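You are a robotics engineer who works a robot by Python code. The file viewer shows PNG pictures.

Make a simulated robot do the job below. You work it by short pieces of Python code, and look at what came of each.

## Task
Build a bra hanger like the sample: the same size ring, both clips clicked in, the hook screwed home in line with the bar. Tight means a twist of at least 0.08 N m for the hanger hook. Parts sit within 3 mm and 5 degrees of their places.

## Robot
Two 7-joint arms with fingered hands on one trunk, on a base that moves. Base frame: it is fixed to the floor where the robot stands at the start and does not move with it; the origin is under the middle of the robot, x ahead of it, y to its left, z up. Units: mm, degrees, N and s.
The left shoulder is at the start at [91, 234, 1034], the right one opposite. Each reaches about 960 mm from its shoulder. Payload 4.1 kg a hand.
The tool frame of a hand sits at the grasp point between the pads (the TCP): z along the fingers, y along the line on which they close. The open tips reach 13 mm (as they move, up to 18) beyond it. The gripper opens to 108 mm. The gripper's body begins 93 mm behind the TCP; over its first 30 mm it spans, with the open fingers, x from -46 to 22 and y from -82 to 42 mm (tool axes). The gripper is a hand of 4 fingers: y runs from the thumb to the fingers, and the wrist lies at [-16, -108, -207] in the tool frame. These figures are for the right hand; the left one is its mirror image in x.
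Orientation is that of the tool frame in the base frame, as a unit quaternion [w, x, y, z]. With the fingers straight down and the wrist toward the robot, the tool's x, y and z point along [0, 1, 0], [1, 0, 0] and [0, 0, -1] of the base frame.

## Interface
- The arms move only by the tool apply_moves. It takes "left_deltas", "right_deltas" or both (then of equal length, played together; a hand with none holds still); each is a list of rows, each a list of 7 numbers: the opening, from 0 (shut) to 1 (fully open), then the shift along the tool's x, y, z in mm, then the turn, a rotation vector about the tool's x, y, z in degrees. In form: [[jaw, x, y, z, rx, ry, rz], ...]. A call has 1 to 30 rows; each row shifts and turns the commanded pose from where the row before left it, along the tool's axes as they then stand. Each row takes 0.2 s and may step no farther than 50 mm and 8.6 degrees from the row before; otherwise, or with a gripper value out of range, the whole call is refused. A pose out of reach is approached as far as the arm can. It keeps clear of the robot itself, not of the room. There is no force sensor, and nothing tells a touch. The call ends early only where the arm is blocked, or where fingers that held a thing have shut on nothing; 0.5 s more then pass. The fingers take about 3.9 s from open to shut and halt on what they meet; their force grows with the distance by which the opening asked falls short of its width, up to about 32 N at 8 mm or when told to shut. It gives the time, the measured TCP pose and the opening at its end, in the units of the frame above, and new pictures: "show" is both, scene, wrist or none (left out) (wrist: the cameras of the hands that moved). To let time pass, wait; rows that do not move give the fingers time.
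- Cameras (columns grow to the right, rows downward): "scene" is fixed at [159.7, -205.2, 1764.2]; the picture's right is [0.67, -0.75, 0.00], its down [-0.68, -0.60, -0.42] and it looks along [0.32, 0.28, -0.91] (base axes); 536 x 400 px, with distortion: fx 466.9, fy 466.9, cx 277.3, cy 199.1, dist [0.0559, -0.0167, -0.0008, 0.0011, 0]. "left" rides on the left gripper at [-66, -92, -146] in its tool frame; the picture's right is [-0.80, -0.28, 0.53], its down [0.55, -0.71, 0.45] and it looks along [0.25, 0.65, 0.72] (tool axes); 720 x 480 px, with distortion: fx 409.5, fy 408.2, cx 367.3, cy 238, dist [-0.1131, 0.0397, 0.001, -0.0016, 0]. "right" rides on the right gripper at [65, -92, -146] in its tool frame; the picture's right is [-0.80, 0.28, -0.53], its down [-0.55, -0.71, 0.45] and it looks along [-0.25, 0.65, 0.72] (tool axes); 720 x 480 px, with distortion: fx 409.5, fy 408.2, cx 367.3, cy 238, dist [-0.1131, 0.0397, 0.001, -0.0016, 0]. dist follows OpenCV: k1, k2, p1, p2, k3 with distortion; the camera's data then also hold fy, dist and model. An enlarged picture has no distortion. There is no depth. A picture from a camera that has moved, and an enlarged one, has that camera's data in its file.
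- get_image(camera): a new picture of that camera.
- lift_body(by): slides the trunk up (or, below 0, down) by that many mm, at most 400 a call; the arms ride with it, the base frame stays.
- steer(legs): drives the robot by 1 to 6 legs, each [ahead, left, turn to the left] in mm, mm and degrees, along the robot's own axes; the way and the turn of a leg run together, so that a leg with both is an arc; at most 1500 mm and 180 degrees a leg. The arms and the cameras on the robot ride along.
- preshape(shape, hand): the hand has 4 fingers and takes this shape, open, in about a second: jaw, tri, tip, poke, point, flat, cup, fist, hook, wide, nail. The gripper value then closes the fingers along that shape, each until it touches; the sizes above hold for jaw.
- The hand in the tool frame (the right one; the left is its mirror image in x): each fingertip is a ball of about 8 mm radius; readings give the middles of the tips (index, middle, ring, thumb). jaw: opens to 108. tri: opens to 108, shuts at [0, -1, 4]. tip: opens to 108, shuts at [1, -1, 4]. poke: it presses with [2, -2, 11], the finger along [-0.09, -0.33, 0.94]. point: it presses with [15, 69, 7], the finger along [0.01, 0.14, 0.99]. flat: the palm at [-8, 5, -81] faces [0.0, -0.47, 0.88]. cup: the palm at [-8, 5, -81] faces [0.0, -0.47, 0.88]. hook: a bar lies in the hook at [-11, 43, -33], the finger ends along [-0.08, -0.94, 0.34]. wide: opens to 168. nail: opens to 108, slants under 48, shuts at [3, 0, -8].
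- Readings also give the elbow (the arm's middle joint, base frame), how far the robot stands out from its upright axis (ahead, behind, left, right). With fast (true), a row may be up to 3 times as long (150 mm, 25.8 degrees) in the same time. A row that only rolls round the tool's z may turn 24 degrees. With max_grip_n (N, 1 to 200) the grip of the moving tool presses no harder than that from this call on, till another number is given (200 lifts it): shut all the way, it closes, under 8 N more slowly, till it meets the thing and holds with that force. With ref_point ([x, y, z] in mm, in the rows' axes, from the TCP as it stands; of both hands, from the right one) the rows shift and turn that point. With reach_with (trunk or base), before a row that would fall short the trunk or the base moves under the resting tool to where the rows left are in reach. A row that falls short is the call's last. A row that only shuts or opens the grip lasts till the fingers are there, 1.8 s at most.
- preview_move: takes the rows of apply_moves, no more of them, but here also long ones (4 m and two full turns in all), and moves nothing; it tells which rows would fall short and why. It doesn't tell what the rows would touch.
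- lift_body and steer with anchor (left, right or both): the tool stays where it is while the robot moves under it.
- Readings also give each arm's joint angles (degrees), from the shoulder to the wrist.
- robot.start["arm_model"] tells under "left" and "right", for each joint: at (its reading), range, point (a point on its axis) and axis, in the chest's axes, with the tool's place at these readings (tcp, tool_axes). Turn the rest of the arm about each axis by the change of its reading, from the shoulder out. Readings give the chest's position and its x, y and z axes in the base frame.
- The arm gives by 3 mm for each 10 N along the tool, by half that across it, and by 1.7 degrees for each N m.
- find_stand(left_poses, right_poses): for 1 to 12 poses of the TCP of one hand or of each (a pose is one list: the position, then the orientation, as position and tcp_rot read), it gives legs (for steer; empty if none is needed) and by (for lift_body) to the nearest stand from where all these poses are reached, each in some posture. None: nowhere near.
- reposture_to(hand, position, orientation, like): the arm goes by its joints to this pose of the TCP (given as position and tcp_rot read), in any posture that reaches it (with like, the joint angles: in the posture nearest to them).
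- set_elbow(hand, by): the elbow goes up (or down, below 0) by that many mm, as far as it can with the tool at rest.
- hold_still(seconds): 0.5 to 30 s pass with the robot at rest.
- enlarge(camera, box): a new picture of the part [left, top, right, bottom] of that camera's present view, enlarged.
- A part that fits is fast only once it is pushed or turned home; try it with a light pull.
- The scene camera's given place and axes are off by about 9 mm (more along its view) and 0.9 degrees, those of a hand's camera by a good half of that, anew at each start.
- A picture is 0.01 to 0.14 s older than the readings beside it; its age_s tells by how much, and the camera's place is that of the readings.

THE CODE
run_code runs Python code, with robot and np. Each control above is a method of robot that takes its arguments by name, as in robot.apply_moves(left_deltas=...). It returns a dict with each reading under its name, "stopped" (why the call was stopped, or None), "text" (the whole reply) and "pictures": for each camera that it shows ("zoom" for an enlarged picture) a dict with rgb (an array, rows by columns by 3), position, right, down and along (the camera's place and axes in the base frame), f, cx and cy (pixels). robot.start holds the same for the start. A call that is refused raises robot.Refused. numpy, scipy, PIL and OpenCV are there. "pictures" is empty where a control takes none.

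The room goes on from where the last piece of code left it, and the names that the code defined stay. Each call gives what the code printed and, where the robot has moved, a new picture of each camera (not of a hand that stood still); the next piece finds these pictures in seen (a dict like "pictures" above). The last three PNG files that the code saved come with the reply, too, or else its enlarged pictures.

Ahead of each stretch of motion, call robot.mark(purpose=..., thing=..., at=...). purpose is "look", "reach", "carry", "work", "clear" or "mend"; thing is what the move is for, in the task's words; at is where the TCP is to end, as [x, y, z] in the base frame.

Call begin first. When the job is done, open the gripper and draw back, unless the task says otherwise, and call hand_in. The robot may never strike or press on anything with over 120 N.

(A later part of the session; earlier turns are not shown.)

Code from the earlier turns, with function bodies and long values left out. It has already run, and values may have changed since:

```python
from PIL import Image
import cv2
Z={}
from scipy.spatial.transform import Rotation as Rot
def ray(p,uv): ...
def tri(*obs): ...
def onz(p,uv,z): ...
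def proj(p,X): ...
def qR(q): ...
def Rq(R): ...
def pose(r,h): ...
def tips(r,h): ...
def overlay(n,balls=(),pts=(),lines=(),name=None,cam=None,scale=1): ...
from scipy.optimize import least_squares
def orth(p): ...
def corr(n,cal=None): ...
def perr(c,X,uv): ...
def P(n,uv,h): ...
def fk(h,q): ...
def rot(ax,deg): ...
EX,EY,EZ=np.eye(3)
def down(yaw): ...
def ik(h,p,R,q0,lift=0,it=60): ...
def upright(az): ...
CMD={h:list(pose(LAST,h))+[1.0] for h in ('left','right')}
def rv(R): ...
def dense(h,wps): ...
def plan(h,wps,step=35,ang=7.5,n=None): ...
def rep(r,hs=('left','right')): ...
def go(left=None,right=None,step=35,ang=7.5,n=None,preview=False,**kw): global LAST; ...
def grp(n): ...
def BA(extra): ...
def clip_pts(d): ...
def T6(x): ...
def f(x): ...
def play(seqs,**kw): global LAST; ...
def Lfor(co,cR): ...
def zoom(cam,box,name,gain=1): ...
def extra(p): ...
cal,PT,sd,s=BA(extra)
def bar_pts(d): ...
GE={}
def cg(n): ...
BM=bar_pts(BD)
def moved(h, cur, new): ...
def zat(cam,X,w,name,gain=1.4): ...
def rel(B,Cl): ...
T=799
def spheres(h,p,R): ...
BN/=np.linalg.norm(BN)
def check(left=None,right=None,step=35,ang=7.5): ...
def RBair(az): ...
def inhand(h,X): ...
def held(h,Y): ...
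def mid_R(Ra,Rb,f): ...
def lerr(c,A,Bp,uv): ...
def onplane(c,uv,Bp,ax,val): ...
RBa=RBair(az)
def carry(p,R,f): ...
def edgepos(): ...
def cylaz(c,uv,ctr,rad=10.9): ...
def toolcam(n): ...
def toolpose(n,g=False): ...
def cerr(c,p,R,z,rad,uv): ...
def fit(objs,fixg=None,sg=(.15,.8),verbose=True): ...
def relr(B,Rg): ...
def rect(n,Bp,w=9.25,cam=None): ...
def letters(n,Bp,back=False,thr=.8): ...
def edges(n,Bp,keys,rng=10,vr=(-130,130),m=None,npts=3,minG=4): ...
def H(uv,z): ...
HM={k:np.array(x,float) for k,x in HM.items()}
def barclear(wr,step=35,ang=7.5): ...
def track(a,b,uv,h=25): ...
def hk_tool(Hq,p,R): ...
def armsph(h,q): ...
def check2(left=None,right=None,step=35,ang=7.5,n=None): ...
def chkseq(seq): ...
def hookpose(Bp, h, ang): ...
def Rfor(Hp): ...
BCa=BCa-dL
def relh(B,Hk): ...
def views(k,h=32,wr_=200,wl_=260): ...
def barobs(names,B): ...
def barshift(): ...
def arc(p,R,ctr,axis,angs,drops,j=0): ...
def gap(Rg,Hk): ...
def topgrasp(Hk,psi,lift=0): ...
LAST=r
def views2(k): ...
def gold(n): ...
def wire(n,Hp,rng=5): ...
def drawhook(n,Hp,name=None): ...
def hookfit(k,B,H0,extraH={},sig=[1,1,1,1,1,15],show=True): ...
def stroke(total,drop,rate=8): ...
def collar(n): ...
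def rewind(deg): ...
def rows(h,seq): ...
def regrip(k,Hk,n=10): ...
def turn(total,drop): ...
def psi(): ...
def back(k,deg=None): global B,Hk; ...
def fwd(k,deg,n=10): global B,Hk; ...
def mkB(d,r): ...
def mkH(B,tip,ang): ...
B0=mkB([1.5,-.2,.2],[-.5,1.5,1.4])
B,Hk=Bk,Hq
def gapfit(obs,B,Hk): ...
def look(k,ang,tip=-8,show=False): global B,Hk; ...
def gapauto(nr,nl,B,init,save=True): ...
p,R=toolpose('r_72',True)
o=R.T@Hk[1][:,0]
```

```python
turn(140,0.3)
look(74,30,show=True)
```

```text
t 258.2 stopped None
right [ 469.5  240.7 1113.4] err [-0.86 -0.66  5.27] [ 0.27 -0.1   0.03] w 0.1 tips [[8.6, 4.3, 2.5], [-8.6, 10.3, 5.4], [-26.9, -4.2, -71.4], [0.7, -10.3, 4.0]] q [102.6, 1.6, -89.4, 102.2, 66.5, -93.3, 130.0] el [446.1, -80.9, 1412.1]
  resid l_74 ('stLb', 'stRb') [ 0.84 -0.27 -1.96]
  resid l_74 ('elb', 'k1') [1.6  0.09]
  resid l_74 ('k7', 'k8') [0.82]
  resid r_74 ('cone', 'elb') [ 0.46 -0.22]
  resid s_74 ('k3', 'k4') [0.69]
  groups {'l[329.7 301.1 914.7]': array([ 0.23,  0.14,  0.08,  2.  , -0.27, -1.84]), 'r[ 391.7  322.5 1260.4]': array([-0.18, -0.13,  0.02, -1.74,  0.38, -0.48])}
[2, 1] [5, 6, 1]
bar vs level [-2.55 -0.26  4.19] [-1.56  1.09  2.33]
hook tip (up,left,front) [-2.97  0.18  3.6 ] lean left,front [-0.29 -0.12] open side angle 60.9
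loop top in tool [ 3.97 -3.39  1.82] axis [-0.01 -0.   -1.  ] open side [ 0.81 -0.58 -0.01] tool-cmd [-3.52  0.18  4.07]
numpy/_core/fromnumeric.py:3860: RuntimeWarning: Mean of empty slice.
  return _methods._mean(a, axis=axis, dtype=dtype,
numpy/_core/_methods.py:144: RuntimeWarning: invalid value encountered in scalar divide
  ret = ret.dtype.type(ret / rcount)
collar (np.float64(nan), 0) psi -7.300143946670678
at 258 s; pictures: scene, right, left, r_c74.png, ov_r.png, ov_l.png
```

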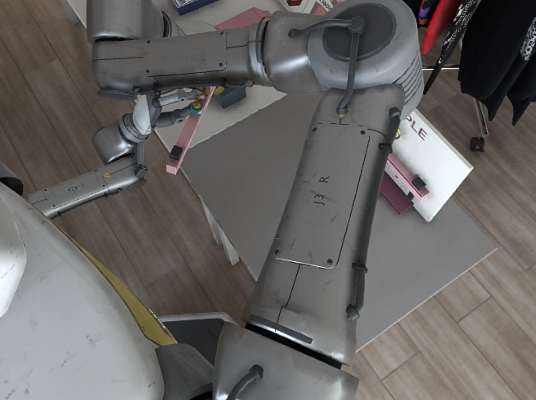

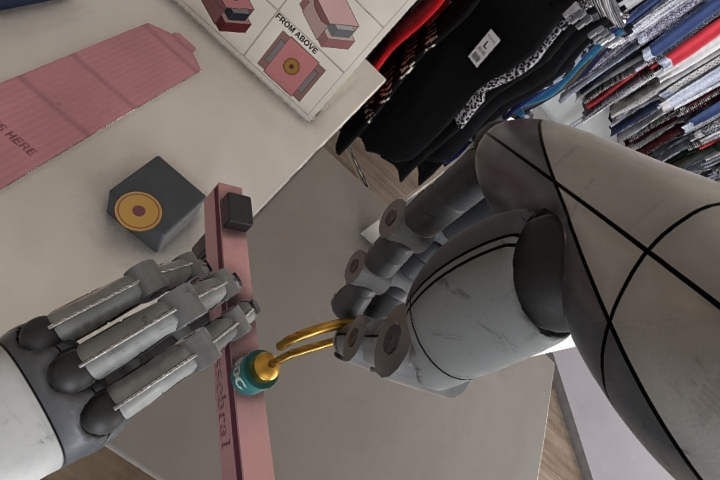

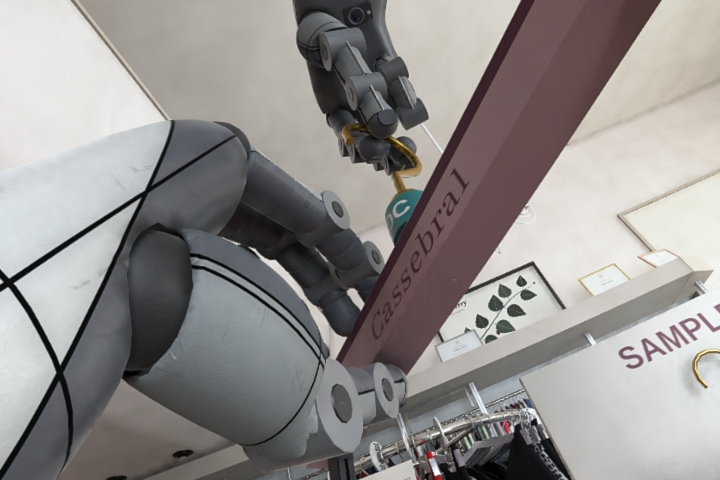

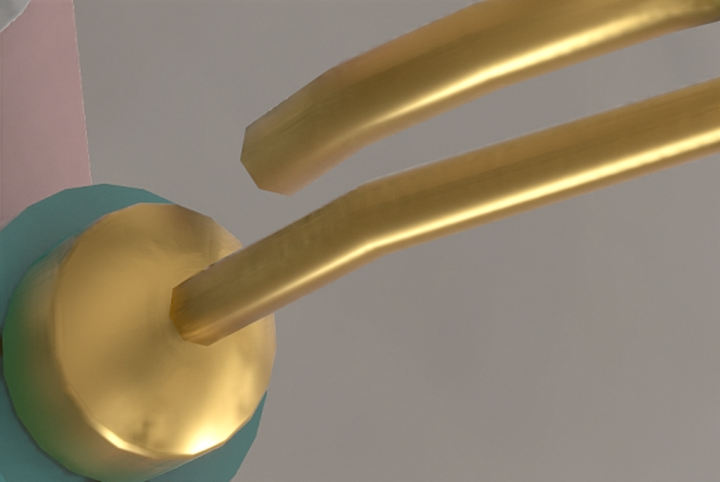

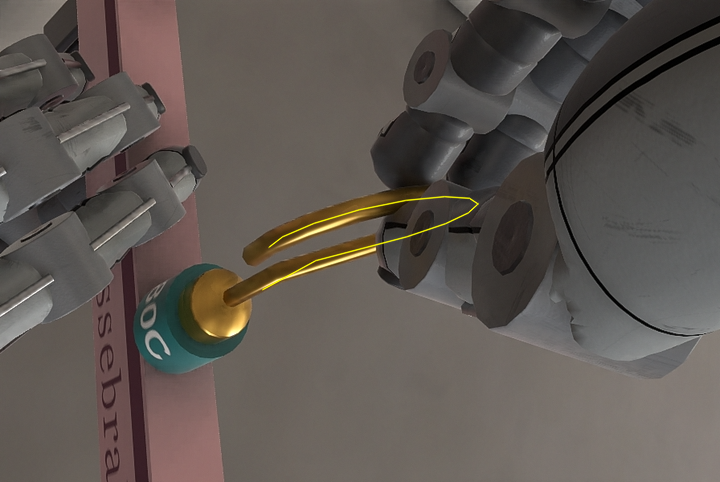

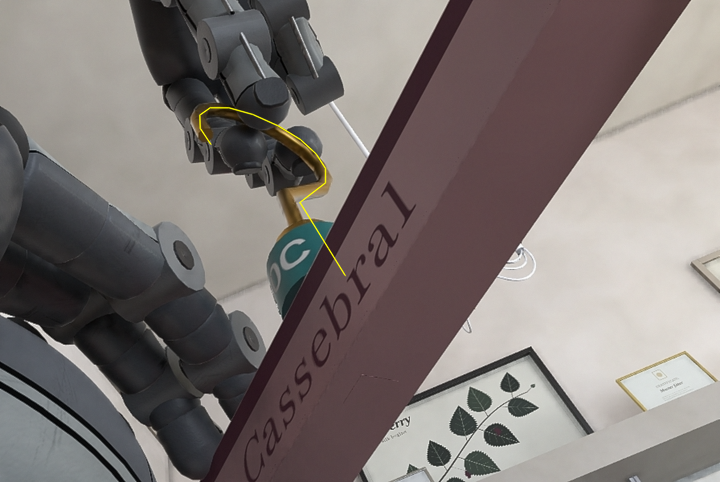

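```python
print(LAST['text'])
zoom('right',[100,160,580,480],'r_75',1.5)
zoom('left',[230,0,720,400],'l_75',1.6)
zoom('scene',[130,75,264,175],'s_75',1.2)
print(BM)
```

```text
time_s: 258.2
left_position: [488.4, 282.3, 1004.2]
left_tcp_rot: [0.617, 0.615, 0.351, 0.343]
left_width: 17.6
left_shape: jaw
left_fingertips: [[-9.8, 16.0, 4.0], [9.0, 16.8, 4.5], [26.8, 7.8, -1.9], [0.7, -19.5, 2.4]]
left_joint angles: [-15.0, 24.8, -15.2, 93.2, 2.1, 57.3, 22.8]
left_elbow: [-3.7, 389.9, 1004.6]
right_position: [469.5, 240.7, 1113.4]
right_tcp_rot: [0.0, 0.75, 0.661, -0.026]
right_width: 0.1
right_shape: tri
right_fingertips: [[8.6, 4.3, 2.5], [-8.6, 10.3, 5.4], [-26.9, -4.2, -71.4], [0.7, -10.3, 4.0]]
right_joint angles: [102.6, 1.6, -89.4, 102.2, 66.5, -93.3, 130.0]
right_elbow: [446.1, -80.9, 1412.1]
right joints allow a turn about the tool's z of: [20.0, -180.0]
trunk travel left (down, up): [-857.0, 83.0]
robot x, y, heading: [1.2, -3.6, -0.2]
stands out: [523.0, 289.0, 465.0, 316.0]
chest position: [4.5, 2.1, 1350.2]
chest axes: [[1.0, 0.0, -0.0027], [0.0, 1.0, -0.0021], [0.0027, 0.0021, 1.0]]
{'Lft': array([ 12.91, 134.53,   9.25]), 'slLfto': array([ 12.91, 115.88,   4.43]), 'slLfti': array([ 12.91, 100.11,   4.43]), 'Lfb': array([-12.91, 134.53,   9.25]), 'slLfbo': array([-12.91, 115.88,   4.43]), 'slLfbi': array([-12.91, 100.11,   4.43]), 'hLf': array([12.91,  2.9 ,  2.9 ]), 'Lbt': array([ 12.91, 134.53,  -9.25]), 'slLbto': array([ 12.91, 115.88,  -4.43]), 'slLbti': array([ 12.91, 100.11,  -4.43]), 'Lbb': array([-12.91, 134.53,  -9.25]), 'slLbbo': array([-12.91, 115.88,  -4.43]), 'slLbbi': array([-12.91, 100.11,  -4.43]), 'hLb': array([12.91,  2.9 , -2.9 ]), 'stLt': array([ 11.99, 132.85,   9.25]), 'stLb': array([  5.65, 132.85,   9.25]), 'Rft': array([  12.91, -134.53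,    9.25]), 'slRfto': array([  12.91, -115.88,    4.43]), 'slRfti': array([  12.91, -100.11,    4.43]), 'Rfb': array([ -12.91, -134.53,    9.25]), 'slRfbo': array([ -12.91, -115.88,    4.43]), 'slRfbi': array([ -12.91, -100.11,    4.43]), 'hRf': array([12.91, -2.9 ,  2.9 ]), 'Rbt': array([  12.91, -134.53,   -9.25]), 'slRbto': array([  12.91, -115.88,   -4.43]), 'slRbti': array([  12.91, -100.11,   -4.43]), 'Rbb': array([ -12.91, -134.53,   -9.25]), 'slRbbo': array([ -12.91, -115.88,   -4.43]), 'slRbbi': array([ -12.91, -100.11,   -4.43]), 'hRb': array([12.91, -2.9 , -2.9 ]), 'stRt': array([  11.99, -132.85,    9.25]), 'stRb': array([   5.65, -132.85,    9.25]), 'BstLt': array([ 11.99, 132.85,  -9.25]), 'BstLb': array([  5.65, 132.85,  -9.25]), 'BstRt': array([  11.99, -132.85,   -9.25]), 'BstRb': array([   5.65, -132.85,   -9.25]), 'hc': array([12.91,  0.  ,  0.  ]), 'tl': array([ -8.91, -36.24,   9.25]), 'tb': array([ 1.36, -7.77,  9.25]), 'tC': array([-6.85, 25.43,  9.25]), 'x29': array([-4.  , 29.  ,  9.25]), 'y29': array([ -4.  , -29.  ,  -9.25]), 'x17': array([-4.  , 17.  ,  9.25]), 'y17': array([ -4.  , -17.  ,  -9.25]), 'x6': array([-4.  ,  6.  ,  9.25]), 'y6': array([-4.  , -6.  , -9.25]), 'x-6': array([-4.  , -6.  ,  9.25]), 'y-6': array([-4.  ,  6.  , -9.25]), 'x-17': array([ -4.  , -17.  ,   9.25]), 'y-17': array([-4.  , 17.  , -9.25]), 'x-29': array([ -4.  , -29.  ,   9.25]), 'y-29': array([-4.  , 29.  , -9.25])}
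at 258 s; pictures: r_75.png, l_75.png, s_75.png
```

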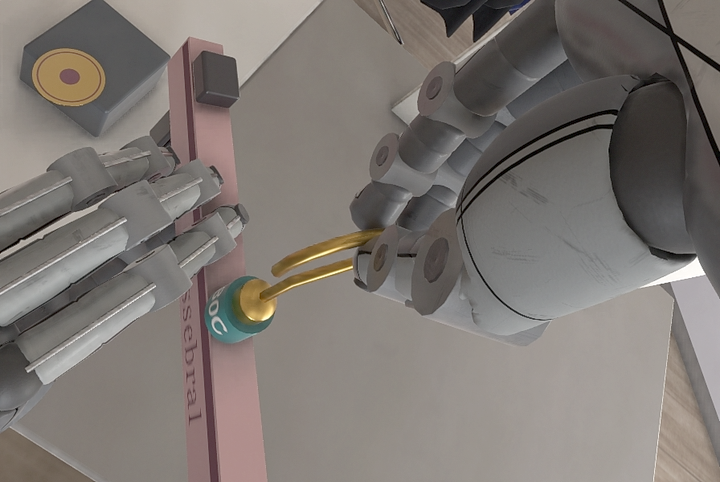

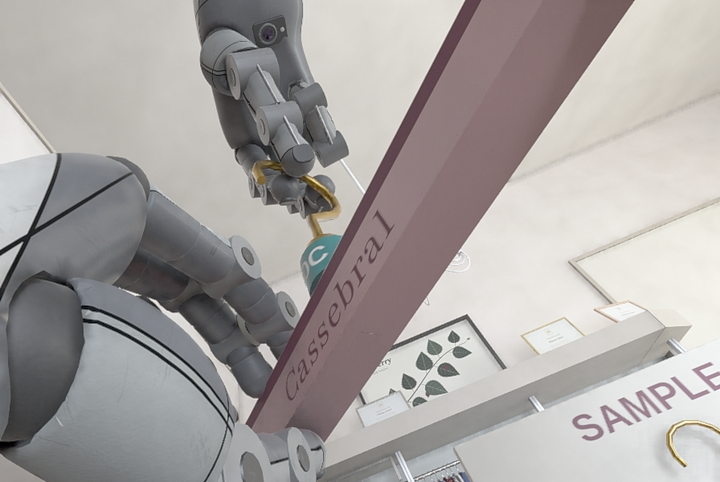

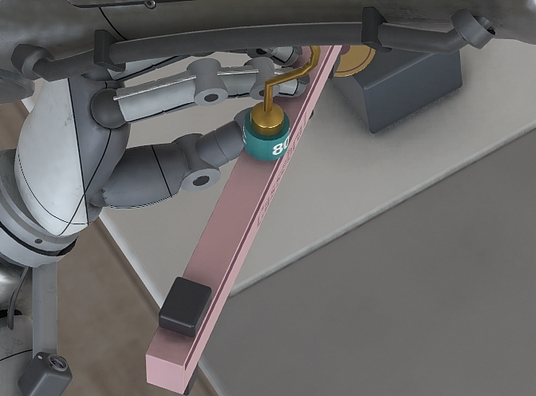

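```python
for n in ('l_75','r_75'): GE.pop(grp(n),None)
Bi=(B0[0]+B0[1]@[0,5,25],B0[1]@rot(EX,-35))
oB=[('s_75',{'Rft':(146.5,351.5),'Rbt':(184,366),'Rfb':(147,382),'Rbb':(183,392)}),('r_75',{'Lft':(189,37),'Lbt':(222,46),'Lfb':(167,62),('Lbt','Rbt'):[(268,480),(259,390)],('Lfb','Rfb'):[(187,480),(182,380)]}),
    ('l_75',{('Lft','Rft'):[(465,2),(340,240)],('Lbb','Rbb'):[(633,2),(330,437)]})]
(B1,)=fit([(BM,None,Bi,oB,[30]*6)])
ob,B1=barobs(['l_75','r_75'],B1);print([len(o[1]) for o in ob])
(B1,)=fit([(BM,None,B1,oB+ob,[30]*6)])
print('bar vs level',RBa.T@(B1[0]-BCa),rv(RBa.T@B1[1]))
H1=mkH(B1,-8.4,95)
oH=[('s_75',{'elb':(268.5,85),'cone':(268,109)}),('r_75',{'cone':(264,295),'elb':(300,279),'end':(275,268)}),('l_75',{'elb':(313,217),'end':(262,181)})]
(H1,)=fit([(HM,None,H1,oH,[.5,.5,.5,1,1,30])])
oH2=[(n,{**d,**wire(n,H1,2)}) for n,d in oH]
B1,H1=fit([(BM,None,B1,oB+ob,[30]*6),(HM,None,H1,oH2,[1,1,1,1,1,30])]);relh(B1,H1)
for h,n in (('left','l_75'),('right','r_75')):
    p,R=toolpose(n,True);O=B1 if h=='left' else H1
    print(h,'tips in obj',(np.array(LAST[h+'_fingertips'])@R.T+p-O[0])@O[1]);print(' obj axes in tool',R.T@O[1],R.T@(O[0]-p))
drawhook('r_75',H1,'ov_r');drawhook('l_75',H1,'ov_l');drawhook('s_75',H1,'ov_s')
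```

```text
resid s_75 Rfb [-0.26 -0.83]
  resid s_75 Rbb [0.37 0.61]
  resid r_75 Lbt [ 0.66 -0.12]
  resid r_75 Lfb [-0.35  0.67]
  resid l_75 ('Lft', 'Rft') [-0.46  0.08]
  groups {'l[329.7 301.1 914.7]': array([-0.01,  0.01, -0.07, -0.36,  0.34, -0.77]), 'r[ 391.7  322.5 1260.4]': array([ 0.01, -0.01, -0.01,  0.31, -0.29, -0.73])}
[9, 7]
  resid s_75 Rfb [-0.27 -0.91]
  resid s_75 Rbb [0.38 0.5 ]
  resid r_75 Lbt [ 0.81 -0.02]
  resid r_75 Lfb [-0.37  0.73]
  resid l_75 ('Lft', 'Rft') [-0.49 -0.16]
  resid l_75 ('Lbb', 'Rbb') [ 0.18 -0.46]
  resid r_75 ('stLb', 'stRb') [2.55 2.46 2.04]
  resid r_75 ('Lfb', 'Rfb') [0.13 1.65 3.68]
  resid r_75 ('Lbt', 'Rbt') [-0.53 -0.56 -0.66]
  groups {'l[329.7 301.1 914.7]': array([ 0.19, -0.02, -0.02, -0.07, -0.36, -1.5 ]), 'r[ 391.7  322.5 1260.4]': array([-0.01, -0.06,  0.02,  0.04, -1.43, -0.31])}
bar vs level [ 4.86  7.11 23.09] [-33.32  11.48   2.03]
  resid s_75 elb [ 0.24 -0.48]
  resid r_75 elb [-2.29  0.49]
  resid l_75 end [-0.19 -0.5 ]
  groups {'l[329.7 301.1 914.7]': array([ 0.17, -0.05,  0.03, -0.2 , -0.94, -0.96]), 'r[ 391.7  322.5 1260.4]': array([-0.05, -0.06,  0.03, -0.29, -0.02,  0.23])}
  resid s_75 Rft [-0.32  0.64]
  resid s_75 Rfb [-0.42 -0.53]
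  resid s_75 Rbb [0.25 0.82]
  resid r_75 Lbt [ 0.74 -0.04]
  resid r_75 Lfb [-0.42  0.77]
  resid l_75 ('Lbb', 'Rbb') [ 0.04 -0.48]
  resid r_75 ('stLb', 'stRb') [2.53 2.46 2.06]
  resid r_75 ('Lfb', 'Rfb') [0.11 1.64 3.68]
  resid r_75 ('Lbt', 'Rbt') [-0.58 -0.59 -0.66]
  resid s_75 elb [ 0.45 -1.08]
  resid s_75 ('cone', 'elb') [-0.05  0.7 ]
  resid r_75 elb [-2.18  0.56]
  resid r_75 end [0.42 0.63]
  resid l_75 elb [-0.46  0.99]
  resid l_75 ('k1', 'k2') [0.63]
  groups {'l[329.7 301.1 914.7]': array([ 0.23,  0.05, -0.  , -0.4 , -0.32, -2.74]), 'r[ 391.7  322.5 1260.4]': array([ 0.05, -0.16, -0.17, -0.43, -0.8 , -0.13])}
hook tip (up,left,front) [-8.11  0.32 -0.25] lean left,front [-0.31  1.06] open side angle 95.8
left tips in obj [[ 17.7   37.11   1.12]
 [ 18.03  53.05  11.13]
 [  7.42  65.25  24.45]
 [-17.7   48.04   1.7 ]]
 obj axes in tool [[-0.03  0.84  0.55]
 [ 0.98 -0.08  0.18]
 [ 0.2   0.54 -0.82]] [-40.95   1.6  -18.66]
right tips in obj [[ -2.03  -8.22 102.1 ]
 [-19.45  -2.15 102.12]
 [-11.2   22.08 178.2 ]
 [  0.62   8.08  99.79]]
 obj axes in tool [[ 0.77 -0.63 -0.12]
 [-0.62 -0.78  0.12]
 [-0.17 -0.02 -0.98]] [ 17.67 -16.02 102.5 ]
at 258 s; pictures: ov_r.png, ov_l.png, ov_s.png
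```

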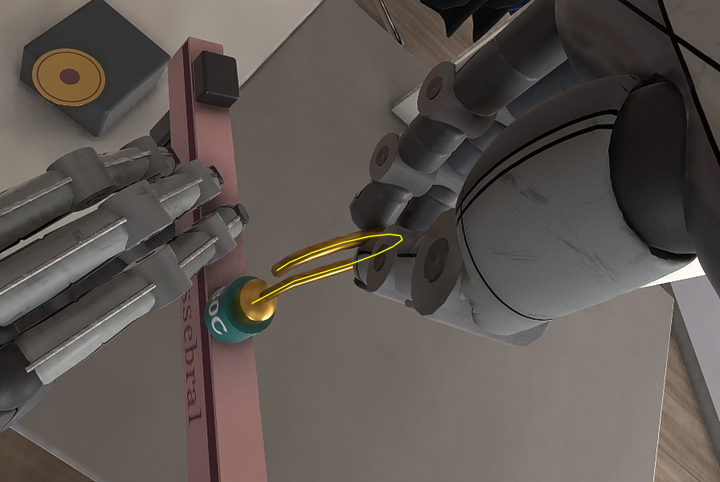

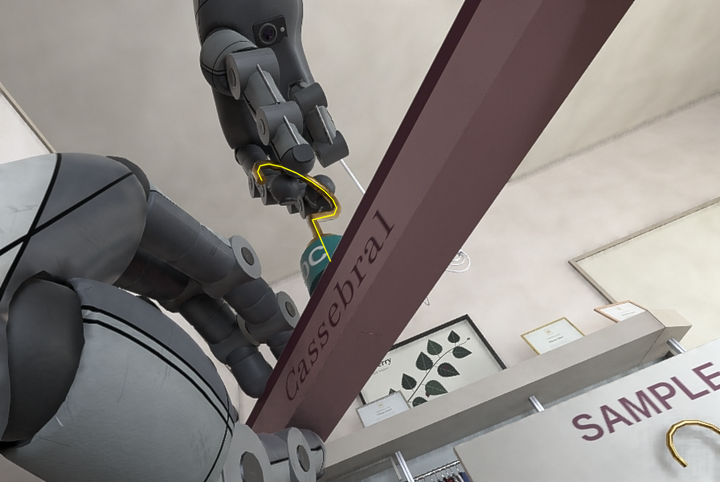

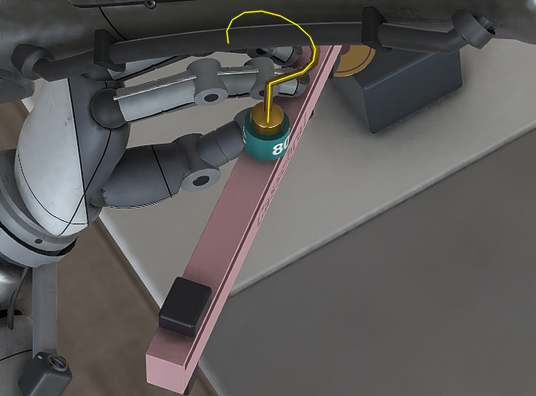

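```python
def rays_tool(n,uv):
    c=Z[n];p,R=toolpose(n);uv=np.asarray(uv,float)
    d=np.outer((uv[:,0]-c['cx'])/c['f'],c['right'])+np.outer((uv[:,1]-c['cy'])/c['f'],c['down'])+np.array(c['along']);d=d@R;return d/np.linalg.norm(d,axis=1)[:,None]
ks=[k for k in range(48,60) if 'l_%d'%k in Z];print(ks)
ims=[cv2.putText(cv2.resize((255*(Z['l_%d'%k]['rgb']/255.)**(1/1.5)).astype(np.uint8),(480,320)),str(k),(10,30),0,1,(255,0,0),2) for k in ks]
while len(ims)%4: ims.append(np.zeros_like(ims[0]))
Image.fromarray(np.vstack([np.hstack(ims[j:j+4]) for j in range(0,len(ims),4)])).save('hist.png')
print({k:v for k,v in Z['l_74'].items() if k!='rgb'})
```

```text
[48, 49, 50, 51, 52, 53, 54, 55, 56, 57, 58, 59]
{'position': array([329.7, 301.1, 914.7]), 'right': array([ 0.04, -0.96, -0.28]), 'down': array([ 0.66,  0.23, -0.71]), 'along': array([ 0.75, -0.15,  0.64]), 'f': 715.0, 'cx': 235.5, 'cy': 305.7, 'age_s': 0.029, '_R': array([[ 0.04,  0.66,  0.75],
       [-0.96,  0.23, -0.15],
       [-0.28, -0.71,  0.64]])}
at 258 s; pictures: hist.png
```

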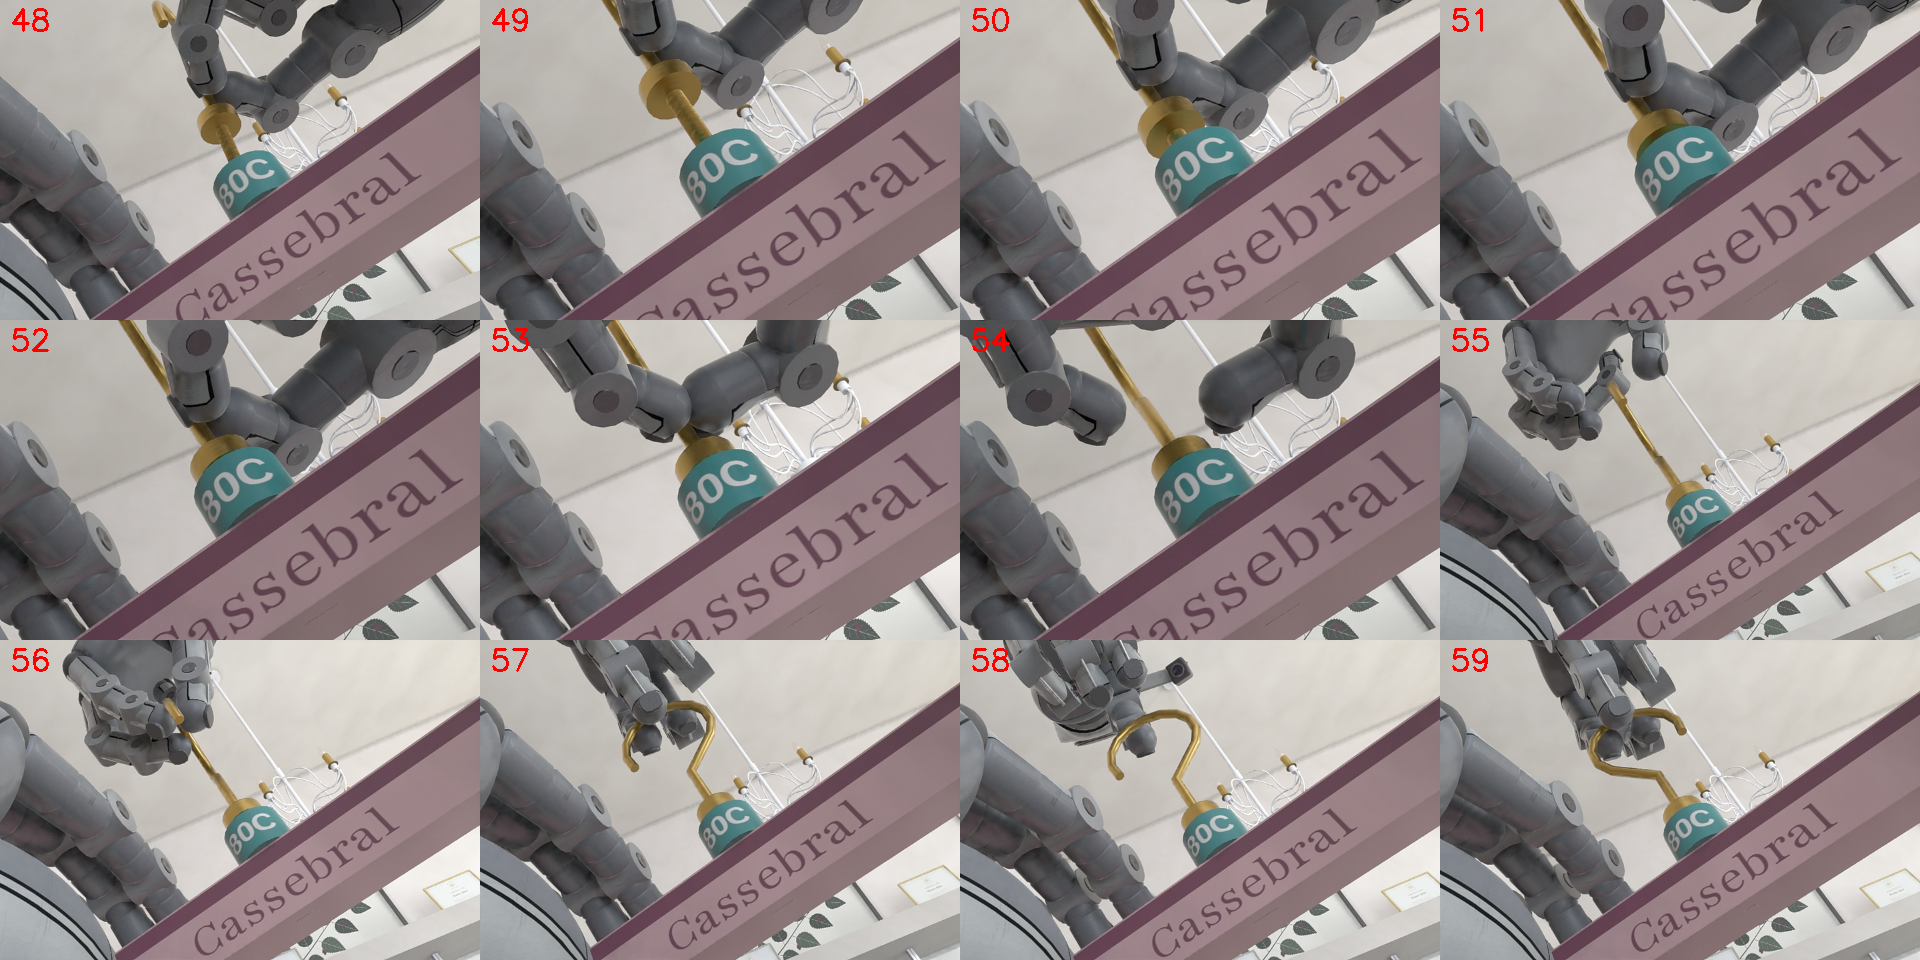

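```python
def camray(n,uv):
    c=Z[n];uv=np.asarray(uv,float);d=np.c_[(uv[:,0]-c['cx'])/c['f'],(uv[:,1]-c['cy'])/c['f'],np.ones(len(uv))];return d
def subtrack(a,b,uv,h=22,s=25):
    A=cv2.cvtColor(Z[a]['rgb'],cv2.COLOR_RGB2GRAY).astype(np.float32);Bq=cv2.cvtColor(Z[b]['rgb'],cv2.COLOR_RGB2GRAY).astype(np.float32);x,y=uv
    m=cv2.matchTemplate(Bq,A[y-h:y+h+1,x-h:x+h+1],cv2.TM_CCOEFF_NORMED);_,mx,_,(i,j)=cv2.minMaxLoc(m)
    if not(0<i<m.shape[1]-1 and 0<j<m.shape[0]-1): return (np.nan,np.nan),0
    return (i+h+.5*(m[j,i-1]-m[j,i+1])/(m[j,i-1]-2*m[j,i]+m[j,i+1]),j+h+.5*(m[j-1,i]-m[j+1,i])/(m[j-1,i]-2*m[j,i]+m[j+1,i])),mx
for k in range(55,75):
    n='l_%d'%k;out=[]
    for uv in ((655,385),(545,455)):
        q,mx=subtrack('l_73',n,uv);d=(camray(n,[q])-camray('l_73',[uv]))[0,:2]*57.3;out+=[d.round(3),round(mx,2)]
    p,R=toolpose(n)
    print(k,round(Z[n]['f']),*[np.array2string(o,precision=3) if isinstance(o,np.ndarray) else o for o in out],p,rv(R@CMD['left'][1].T))
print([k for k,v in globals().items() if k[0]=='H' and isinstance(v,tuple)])
for k in (51,52,53,54):
    try:
        Hq=mkH(B0,-4 if k>51 else -2,105);ob,Bq=barobs(['l_%d'%k,'r_%d'%k],B0)
        for rg in (7,4,2):
            oH=[(n,wire(n,Hq,rg)) for n in ('l_%d'%k,'r_%d'%k,'s_%d'%k)]
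            Bq,Hq=fit([(BM,None,Bq,ob,[2,2,2,1,.5,1]),(HM,None,Hq,oH,[2,2,2,2,2,15])],verbose=False)
        print(k,[len(o[1]) for o in oH]);relh(Bq,Hq)
    except Exception as e: print(k,e)
ims=[cv2.putText(cv2.resize((255*(Z['%s_%d'%(c,k)]['rgb']/255.)**(1/1.3)).astype(np.uint8),(480,340)),str(k),(10,30),0,1,(255,0,0),2) for c in 'rs' for k in (50,51,52,53,54)]
Image.fromarray(np.vstack([np.hstack(ims[j:j+5]) for j in (0,5)])).save('hist.png')
```

```text
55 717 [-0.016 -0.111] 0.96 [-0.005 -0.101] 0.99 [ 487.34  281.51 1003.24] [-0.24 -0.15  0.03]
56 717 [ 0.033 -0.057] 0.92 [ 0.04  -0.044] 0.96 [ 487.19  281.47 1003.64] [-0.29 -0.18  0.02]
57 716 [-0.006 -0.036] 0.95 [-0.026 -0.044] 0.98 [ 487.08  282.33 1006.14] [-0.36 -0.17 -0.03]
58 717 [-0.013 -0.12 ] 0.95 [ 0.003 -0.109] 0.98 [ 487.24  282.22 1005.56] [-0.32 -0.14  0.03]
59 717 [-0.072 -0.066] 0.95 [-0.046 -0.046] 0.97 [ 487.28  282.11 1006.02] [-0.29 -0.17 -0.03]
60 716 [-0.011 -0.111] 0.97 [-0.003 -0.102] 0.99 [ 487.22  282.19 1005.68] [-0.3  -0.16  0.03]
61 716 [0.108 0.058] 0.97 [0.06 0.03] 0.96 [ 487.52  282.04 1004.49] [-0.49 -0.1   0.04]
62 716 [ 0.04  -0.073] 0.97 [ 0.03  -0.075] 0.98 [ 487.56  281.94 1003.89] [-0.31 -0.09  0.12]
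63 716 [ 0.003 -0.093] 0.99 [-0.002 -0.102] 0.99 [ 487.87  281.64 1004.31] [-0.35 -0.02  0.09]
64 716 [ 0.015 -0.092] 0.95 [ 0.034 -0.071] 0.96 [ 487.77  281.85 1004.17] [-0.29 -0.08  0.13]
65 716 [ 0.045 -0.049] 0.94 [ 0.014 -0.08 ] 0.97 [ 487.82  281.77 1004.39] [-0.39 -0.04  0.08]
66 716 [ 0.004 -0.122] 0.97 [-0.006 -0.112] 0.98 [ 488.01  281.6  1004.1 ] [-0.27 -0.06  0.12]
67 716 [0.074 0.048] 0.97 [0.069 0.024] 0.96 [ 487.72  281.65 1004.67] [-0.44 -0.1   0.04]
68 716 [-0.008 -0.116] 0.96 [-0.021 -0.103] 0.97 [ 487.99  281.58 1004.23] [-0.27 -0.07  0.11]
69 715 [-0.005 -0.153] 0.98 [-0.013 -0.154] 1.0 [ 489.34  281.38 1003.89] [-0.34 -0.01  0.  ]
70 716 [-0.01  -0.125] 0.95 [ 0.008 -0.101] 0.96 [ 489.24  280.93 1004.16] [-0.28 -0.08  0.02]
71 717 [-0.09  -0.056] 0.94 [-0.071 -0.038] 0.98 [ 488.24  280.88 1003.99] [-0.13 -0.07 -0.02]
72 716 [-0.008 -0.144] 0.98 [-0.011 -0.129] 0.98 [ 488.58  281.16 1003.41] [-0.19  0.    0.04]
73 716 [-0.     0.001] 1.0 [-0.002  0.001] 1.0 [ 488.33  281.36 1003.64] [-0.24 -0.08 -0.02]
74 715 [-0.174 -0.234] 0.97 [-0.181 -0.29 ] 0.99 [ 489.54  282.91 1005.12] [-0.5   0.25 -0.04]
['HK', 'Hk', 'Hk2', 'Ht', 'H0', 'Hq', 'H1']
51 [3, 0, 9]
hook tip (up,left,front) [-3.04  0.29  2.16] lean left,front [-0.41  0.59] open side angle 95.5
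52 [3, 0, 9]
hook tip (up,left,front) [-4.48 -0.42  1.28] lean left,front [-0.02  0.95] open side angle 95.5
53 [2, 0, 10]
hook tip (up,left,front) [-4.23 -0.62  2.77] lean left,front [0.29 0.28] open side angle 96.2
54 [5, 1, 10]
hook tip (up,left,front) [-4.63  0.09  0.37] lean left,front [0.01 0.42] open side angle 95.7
at 258 s; pictures: none, as the robot has not moved
```

```python
TL=[[400,240,640,400],[480,150,720,310],[290,340,500,480],[480,320,720,480],[20,0,260,160]]
TR=[[0,0,240,160],[200,0,440,160],[440,0,680,160],[40,130,280,290],[480,320,720,480]]
def tiles(tag,cams='lr'):
    for c,bs in (('left',TL),('right',TR)):
        if c[0] in cams:
            for i,b in enumerate(bs): Z['%s_t%s_%d'%(c[0],tag,i)]=robot.enlarge(camera=c,box=b)['pictures']['zoom']
tiles('A');RD_A=LAST
zoom('left',[250,200,460,440],'l_grip',1.8);zoom('right',[150,220,330,400],'r_grip',1.6)
```

```text
at 258 s; pictures: l_grip.png, r_grip.png
```

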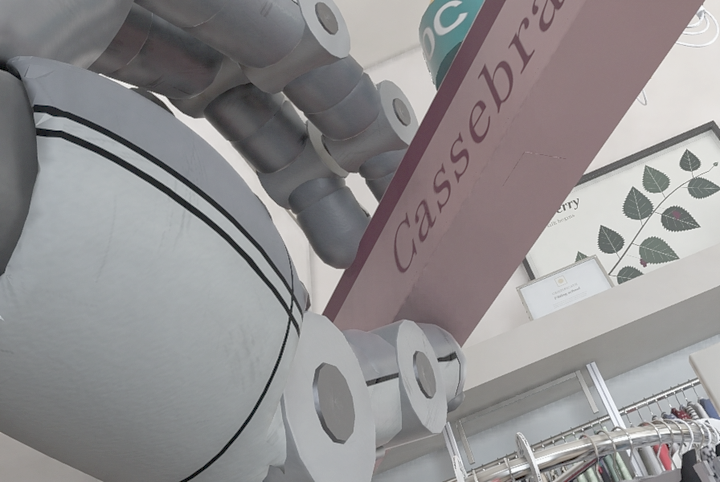

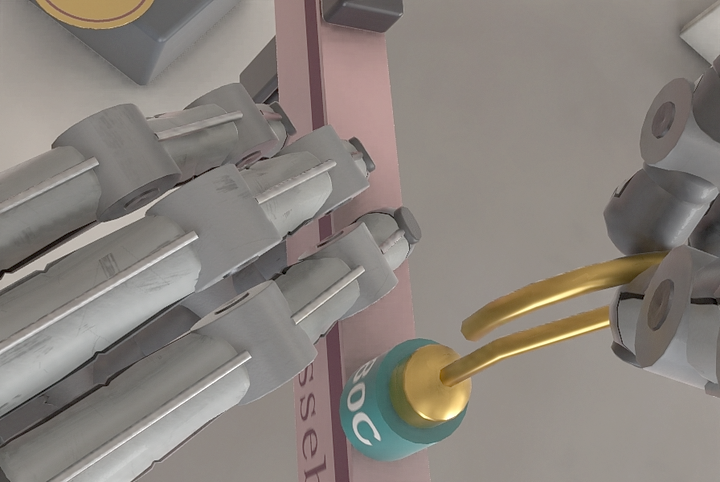

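```python
robot.mark(purpose='mend',thing='hook',at=[float(x) for x in CMD['right'][0]])
pr,Rr,_=CMD['right']
r=play({'right':[(pr,Rr,0.2)]})
print(r['left_fingertips'],r['left_position'],r['left_tcp_rot'])
tiles('B');RD_B=LAST
zoom('right',[100,160,580,480],'r_76',1.5)
zoom('left',[230,0,720,400],'l_76',1.6)
zoom('scene',[130,75,264,175],'s_76',1.2)
```

```text
t 259.9 stopped None
right [ 469.6  241.  1113.2] err [-0.76 -0.36  5.07] [ 0.19 -0.02 -0.21] w 21.7 tips [[8.7, 18.0, 3.7], [-9.3, 19.0, 4.4], [-26.8, -7.9, -59.8], [-0.5, -19.8, 3.2]] q [102.6, 1.5, -89.3, 102.0, 66.7, -93.4, 129.9] el [444.9, -80.1, 1409.9]
[[-11.0, 14.9, 3.7], [9.0, 17.4, 4.2], [27.7, 7.3, -1.6], [0.9, -20.0, 2.7]] [488.2, 282.4, 1004.3] [0.616, 0.614, 0.351, 0.348]
at 260 s; pictures: scene, right, left, r_76.png, l_76.png, s_76.png
```

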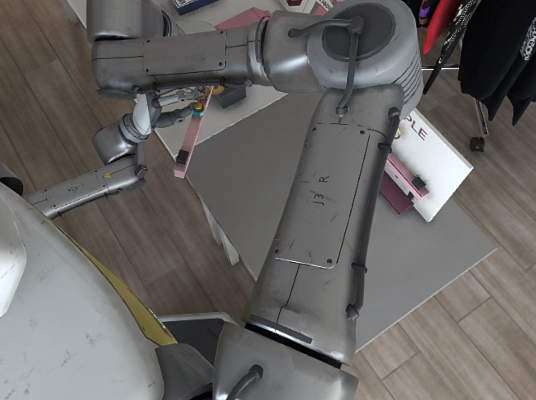

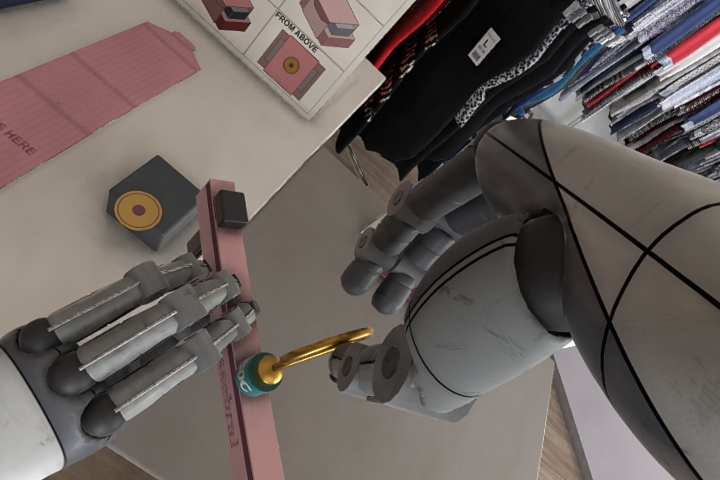

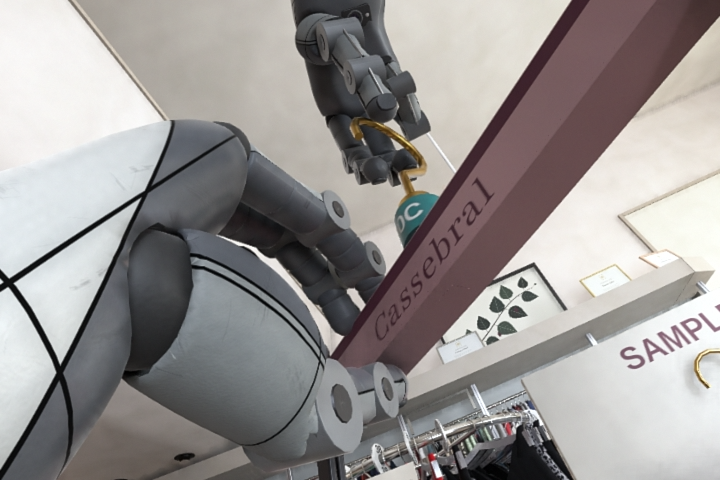

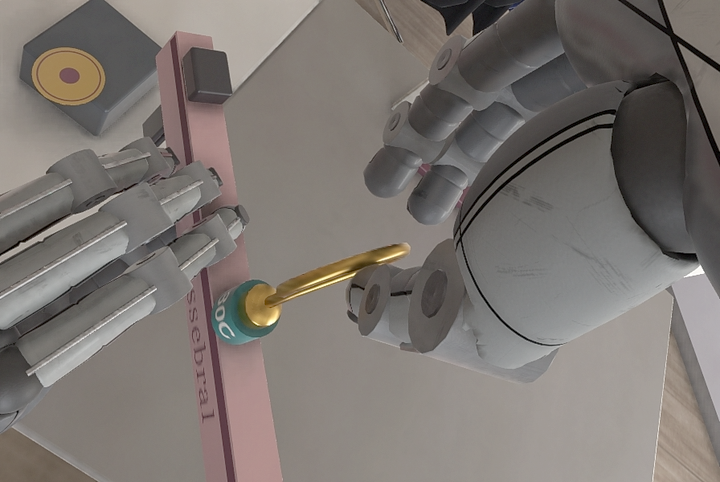

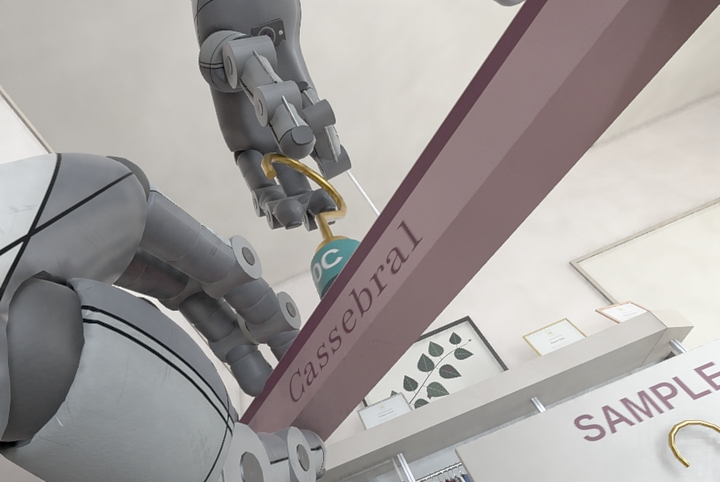

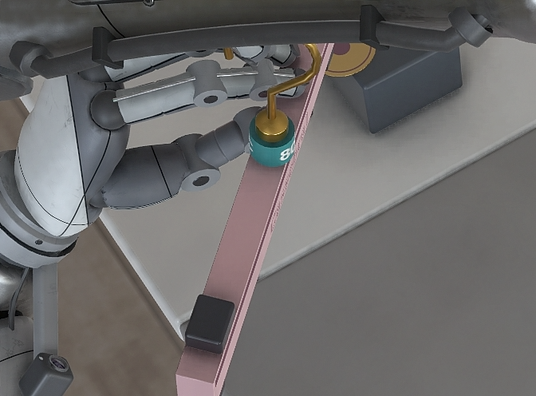

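```python
def flow(c,a,b,masks=None):
    P=[];Q=[];I=[]
    for i in range(5):
        na,nb='%s_t%s_%d'%(c,a,i),'%s_t%s_%d'%(c,b,i)
        g=[cv2.GaussianBlur(cv2.cvtColor(Z[n]['rgb'],cv2.COLOR_RGB2GRAY),(0,0),1.2) for n in (na,nb)]
        pts=cv2.goodFeaturesToTrack(g[0],80,.02,22,blockSize=9)
        if pts is None: continue
        for x,y in pts[:,0].astype(int):
            h=14;s=14
            if not(h+s<=x<720-h-s-1 and h+s<=y<g[0].shape[0]-h-s-1): continue
            t=g[0][y-h:y+h+1,x-h:x+h+1].astype(np.float32)
            if t.std()<6: continue
            m=cv2.matchTemplate(g[1][y-h-s:y+h+s+1,x-h-s:x+h+s+1].astype(np.float32),t,cv2.TM_CCOEFF_NORMED);_,mx,_,(u,v)=cv2.minMaxLoc(m)
            if mx<.95 or not(0<u<2*s and 0<v<2*s): continue
            gr=np.array([m[v,u+1]-m[v,u-1],m[v+1,u]-m[v-1,u]])/2;xy=(m[v+1,u+1]+m[v-1,u-1]-m[v+1,u-1]-m[v-1,u+1])/4
            Hs=np.array([[m[v,u+1]+m[v,u-1]-2*m[v,u],xy],[xy,m[v+1,u]+m[v-1,u]-2*m[v,u]]])
            if np.linalg.eigvalsh(-Hs)[0]<.006: continue
            d=np.array([u-s,v-s])-np.linalg.solve(Hs,gr)
            P.append(camray(na,[(x,y)])[0]);Q.append(camray(nb,[(x+d[0],y+d[1])])[0]);I.append((i,x,y))
    return np.array(P),np.array(Q),np.array(I)
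def bgmask(c,P):
    r2=(P[:,:2]**2).sum(1);uv=P[:,:2]*(1-.1131*r2+.0397*r2**2)[:,None]*409+[367,238];u,v=uv.T
    if c=='l': return (u>415)&(v>365-(u-415)*.85)
    return ((v<110)&(u<700))|((u<185)&(v<245))|((u>590)&(v>400))
def give(c,a,b):
    P,Q,I=flow(c,a,b);m=bgmask(c,P);P,Q,I=P[m],Q[m],I[m];n='%s_t%s_0'%(c,a);cam=corr(n);Rc=np.stack([cam['right'],cam['down'],cam['along']],1);W=P@Rc.T;o=cam['position']
    r2=(P[:,:2]**2).sum(1);u,v=(P[:,:2]*(1-.1131*r2+.0397*r2**2)[:,None]*409+[367,238]).T
    if c=='l':
        dep=np.full(len(P),3000.);bd=(v>376-(u-521)*.385)&(u>521+(v-376)*.45);dep[bd]=((PT['bR']-o)@BN/(W@BN))[bd];rack=~bd&(v>385-(u-415)*.36);dep[rack]=1800
    else:
        dep=(T-o[2])/W[:,2];dep[(u>300)]=1400
    def f(x):
        X=(W*dep[:,None]-x[3:])@Rot.from_rotvec(np.radians(x[:3])).as_matrix()@Rc;return np.r_[((X[:,:2]/X[:,2:])-Q[:,:2]).ravel()*1200/.15,x[3:]/2]
    s=least_squares(f,np.zeros(6),loss='soft_l1');s=least_squares(f,s.x,loss='cauchy');sd=np.sqrt(np.diag(np.linalg.pinv(s.jac.T@s.jac)));x=s.x
    p,R=toolpose(n);print(c,a,'->',b,len(P),'rot',np.array2string(x[:3],precision=3),np.array2string(sd[:3],precision=3),'cam shift',x[3:],sd[3:],'tcp shift',x[3:]+np.cross(np.radians(x[:3]),p-o),'med',np.median(np.abs(s.fun)).round(2));return x
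give('l','B','A');give('r','B','A')
def fitall(k,Bi,ang,oB0=[],oH0={},tip=-8.4,show=True):
    ns=['l_%s'%k,'r_%s'%k]
    for n in ns: GE.pop(grp(n),None)
    B1=Bi
    if oB0: (B1,)=fit([(BM,None,Bi,oB0,[30]*6)],verbose=False)
    ob,B1=barobs(ns,B1);print([len(o[1]) for o in ob]);(B1,)=fit([(BM,None,B1,oB0+ob,[30]*6)],verbose=False)
    Hi=mkH(B1,tip,ang);H1=Hi
    for it,rg in enumerate((5,2.5,1.5)):
        oH=[(n,{**wire(n,H1,rg),**oH0.get(n,{})}) for n in ns+['s_%s'%k]]
        B1,H1=fit([(BM,None,B1,oB0+ob,[30]*6),(HM,None,Hi,oH,[1,1,1,1,1,15])],verbose=it==2)
    print('bar vs level',RBa.T@(B1[0]-BCa),rv(RBa.T@B1[1]));relh(B1,H1)
    for h,n,O in (('left',ns[0],B1),('right',ns[1],H1)):
        p,R=toolpose(n,True);print(h,'tips in obj',((np.array(LAST[h+'_fingertips'])@R.T+p-O[0])@O[1]).round(1).tolist())
    if show:
        for n in ns+['s_%s'%k]: drawhook(n,H1,'ov_'+n[0])
    return B1,H1
oB=[('s_76',{'Rft':(176.5,374),'Rbt':(215,384)}),('r_76',{'Lft':(177,31),'Lbt':(211,37),'Lfb':(155,56),('Lbt','Rbt'):[(283,480),(272,400)],('Lfb','Rfb'):[(205,480)]}),
    ('l_76',{('Lft','Rft'):[(527,2),(360,245)],('Lbb','Rbb'):[(719,6),(330,437)]})]
B,Hk=fitall(76,B1,96,oB)
```

```text
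l B -> A 170 rot [-0.108  0.344 -0.165] [0.003 0.002 0.002] cam shift [ 0.1  -0.2   0.95] [0.1  0.1  0.03] tcp shift [ 0.53 -0.48  0.09] med 0.77
r B -> A 124 rot [ 0.027 -0.11   0.129] [0.005 0.005 0.003] cam shift [-0.5  -0.29  0.53] [0.04 0.06 0.09] tcp shift [-0.04 -0.05  0.64] med 0.88
[9, 7]
  resid r_76 Lbt [0.78 0.05]
  resid r_76 ('Lbt', 'Rbt') [-0.06  0.6 ]
  resid l_76 ('Lft', 'Rft') [-0.7  -0.62]
  resid r_76 ('Lfb', 'Rfb') [0.14 1.41 3.65]
  groups {'l[328.4 299.6 912.6]': array([ 0.26, -0.13,  0.  , -1.73,  0.08, -0.7 ]), 'r[ 392.6  324.6 1260.2]': array([-0.17,  0.03, -0.11,  1.05, -0.36, -0.08])}
bar vs level [ 2.19  4.78 20.69] [-28.56   8.84  -0.39]
hook tip (up,left,front) [-8.47  0.14  1.26] lean left,front [-0.04 -0.6 ] open side angle 96.3
left tips in obj [[16.9, 36.7, 0.9], [18.4, 54.4, 10.5], [6.7, 68.3, 22.9], [-18.3, 47.7, 2.1]]
right tips in obj [[-11.4, -23.5, 104.0], [-24.9, -11.7, 106.0], [-8.1, 17.0, 169.6], [8.2, 10.1, 102.7]]
at 260 s; pictures: ov_l.png, ov_r.png, ov_s.png
```

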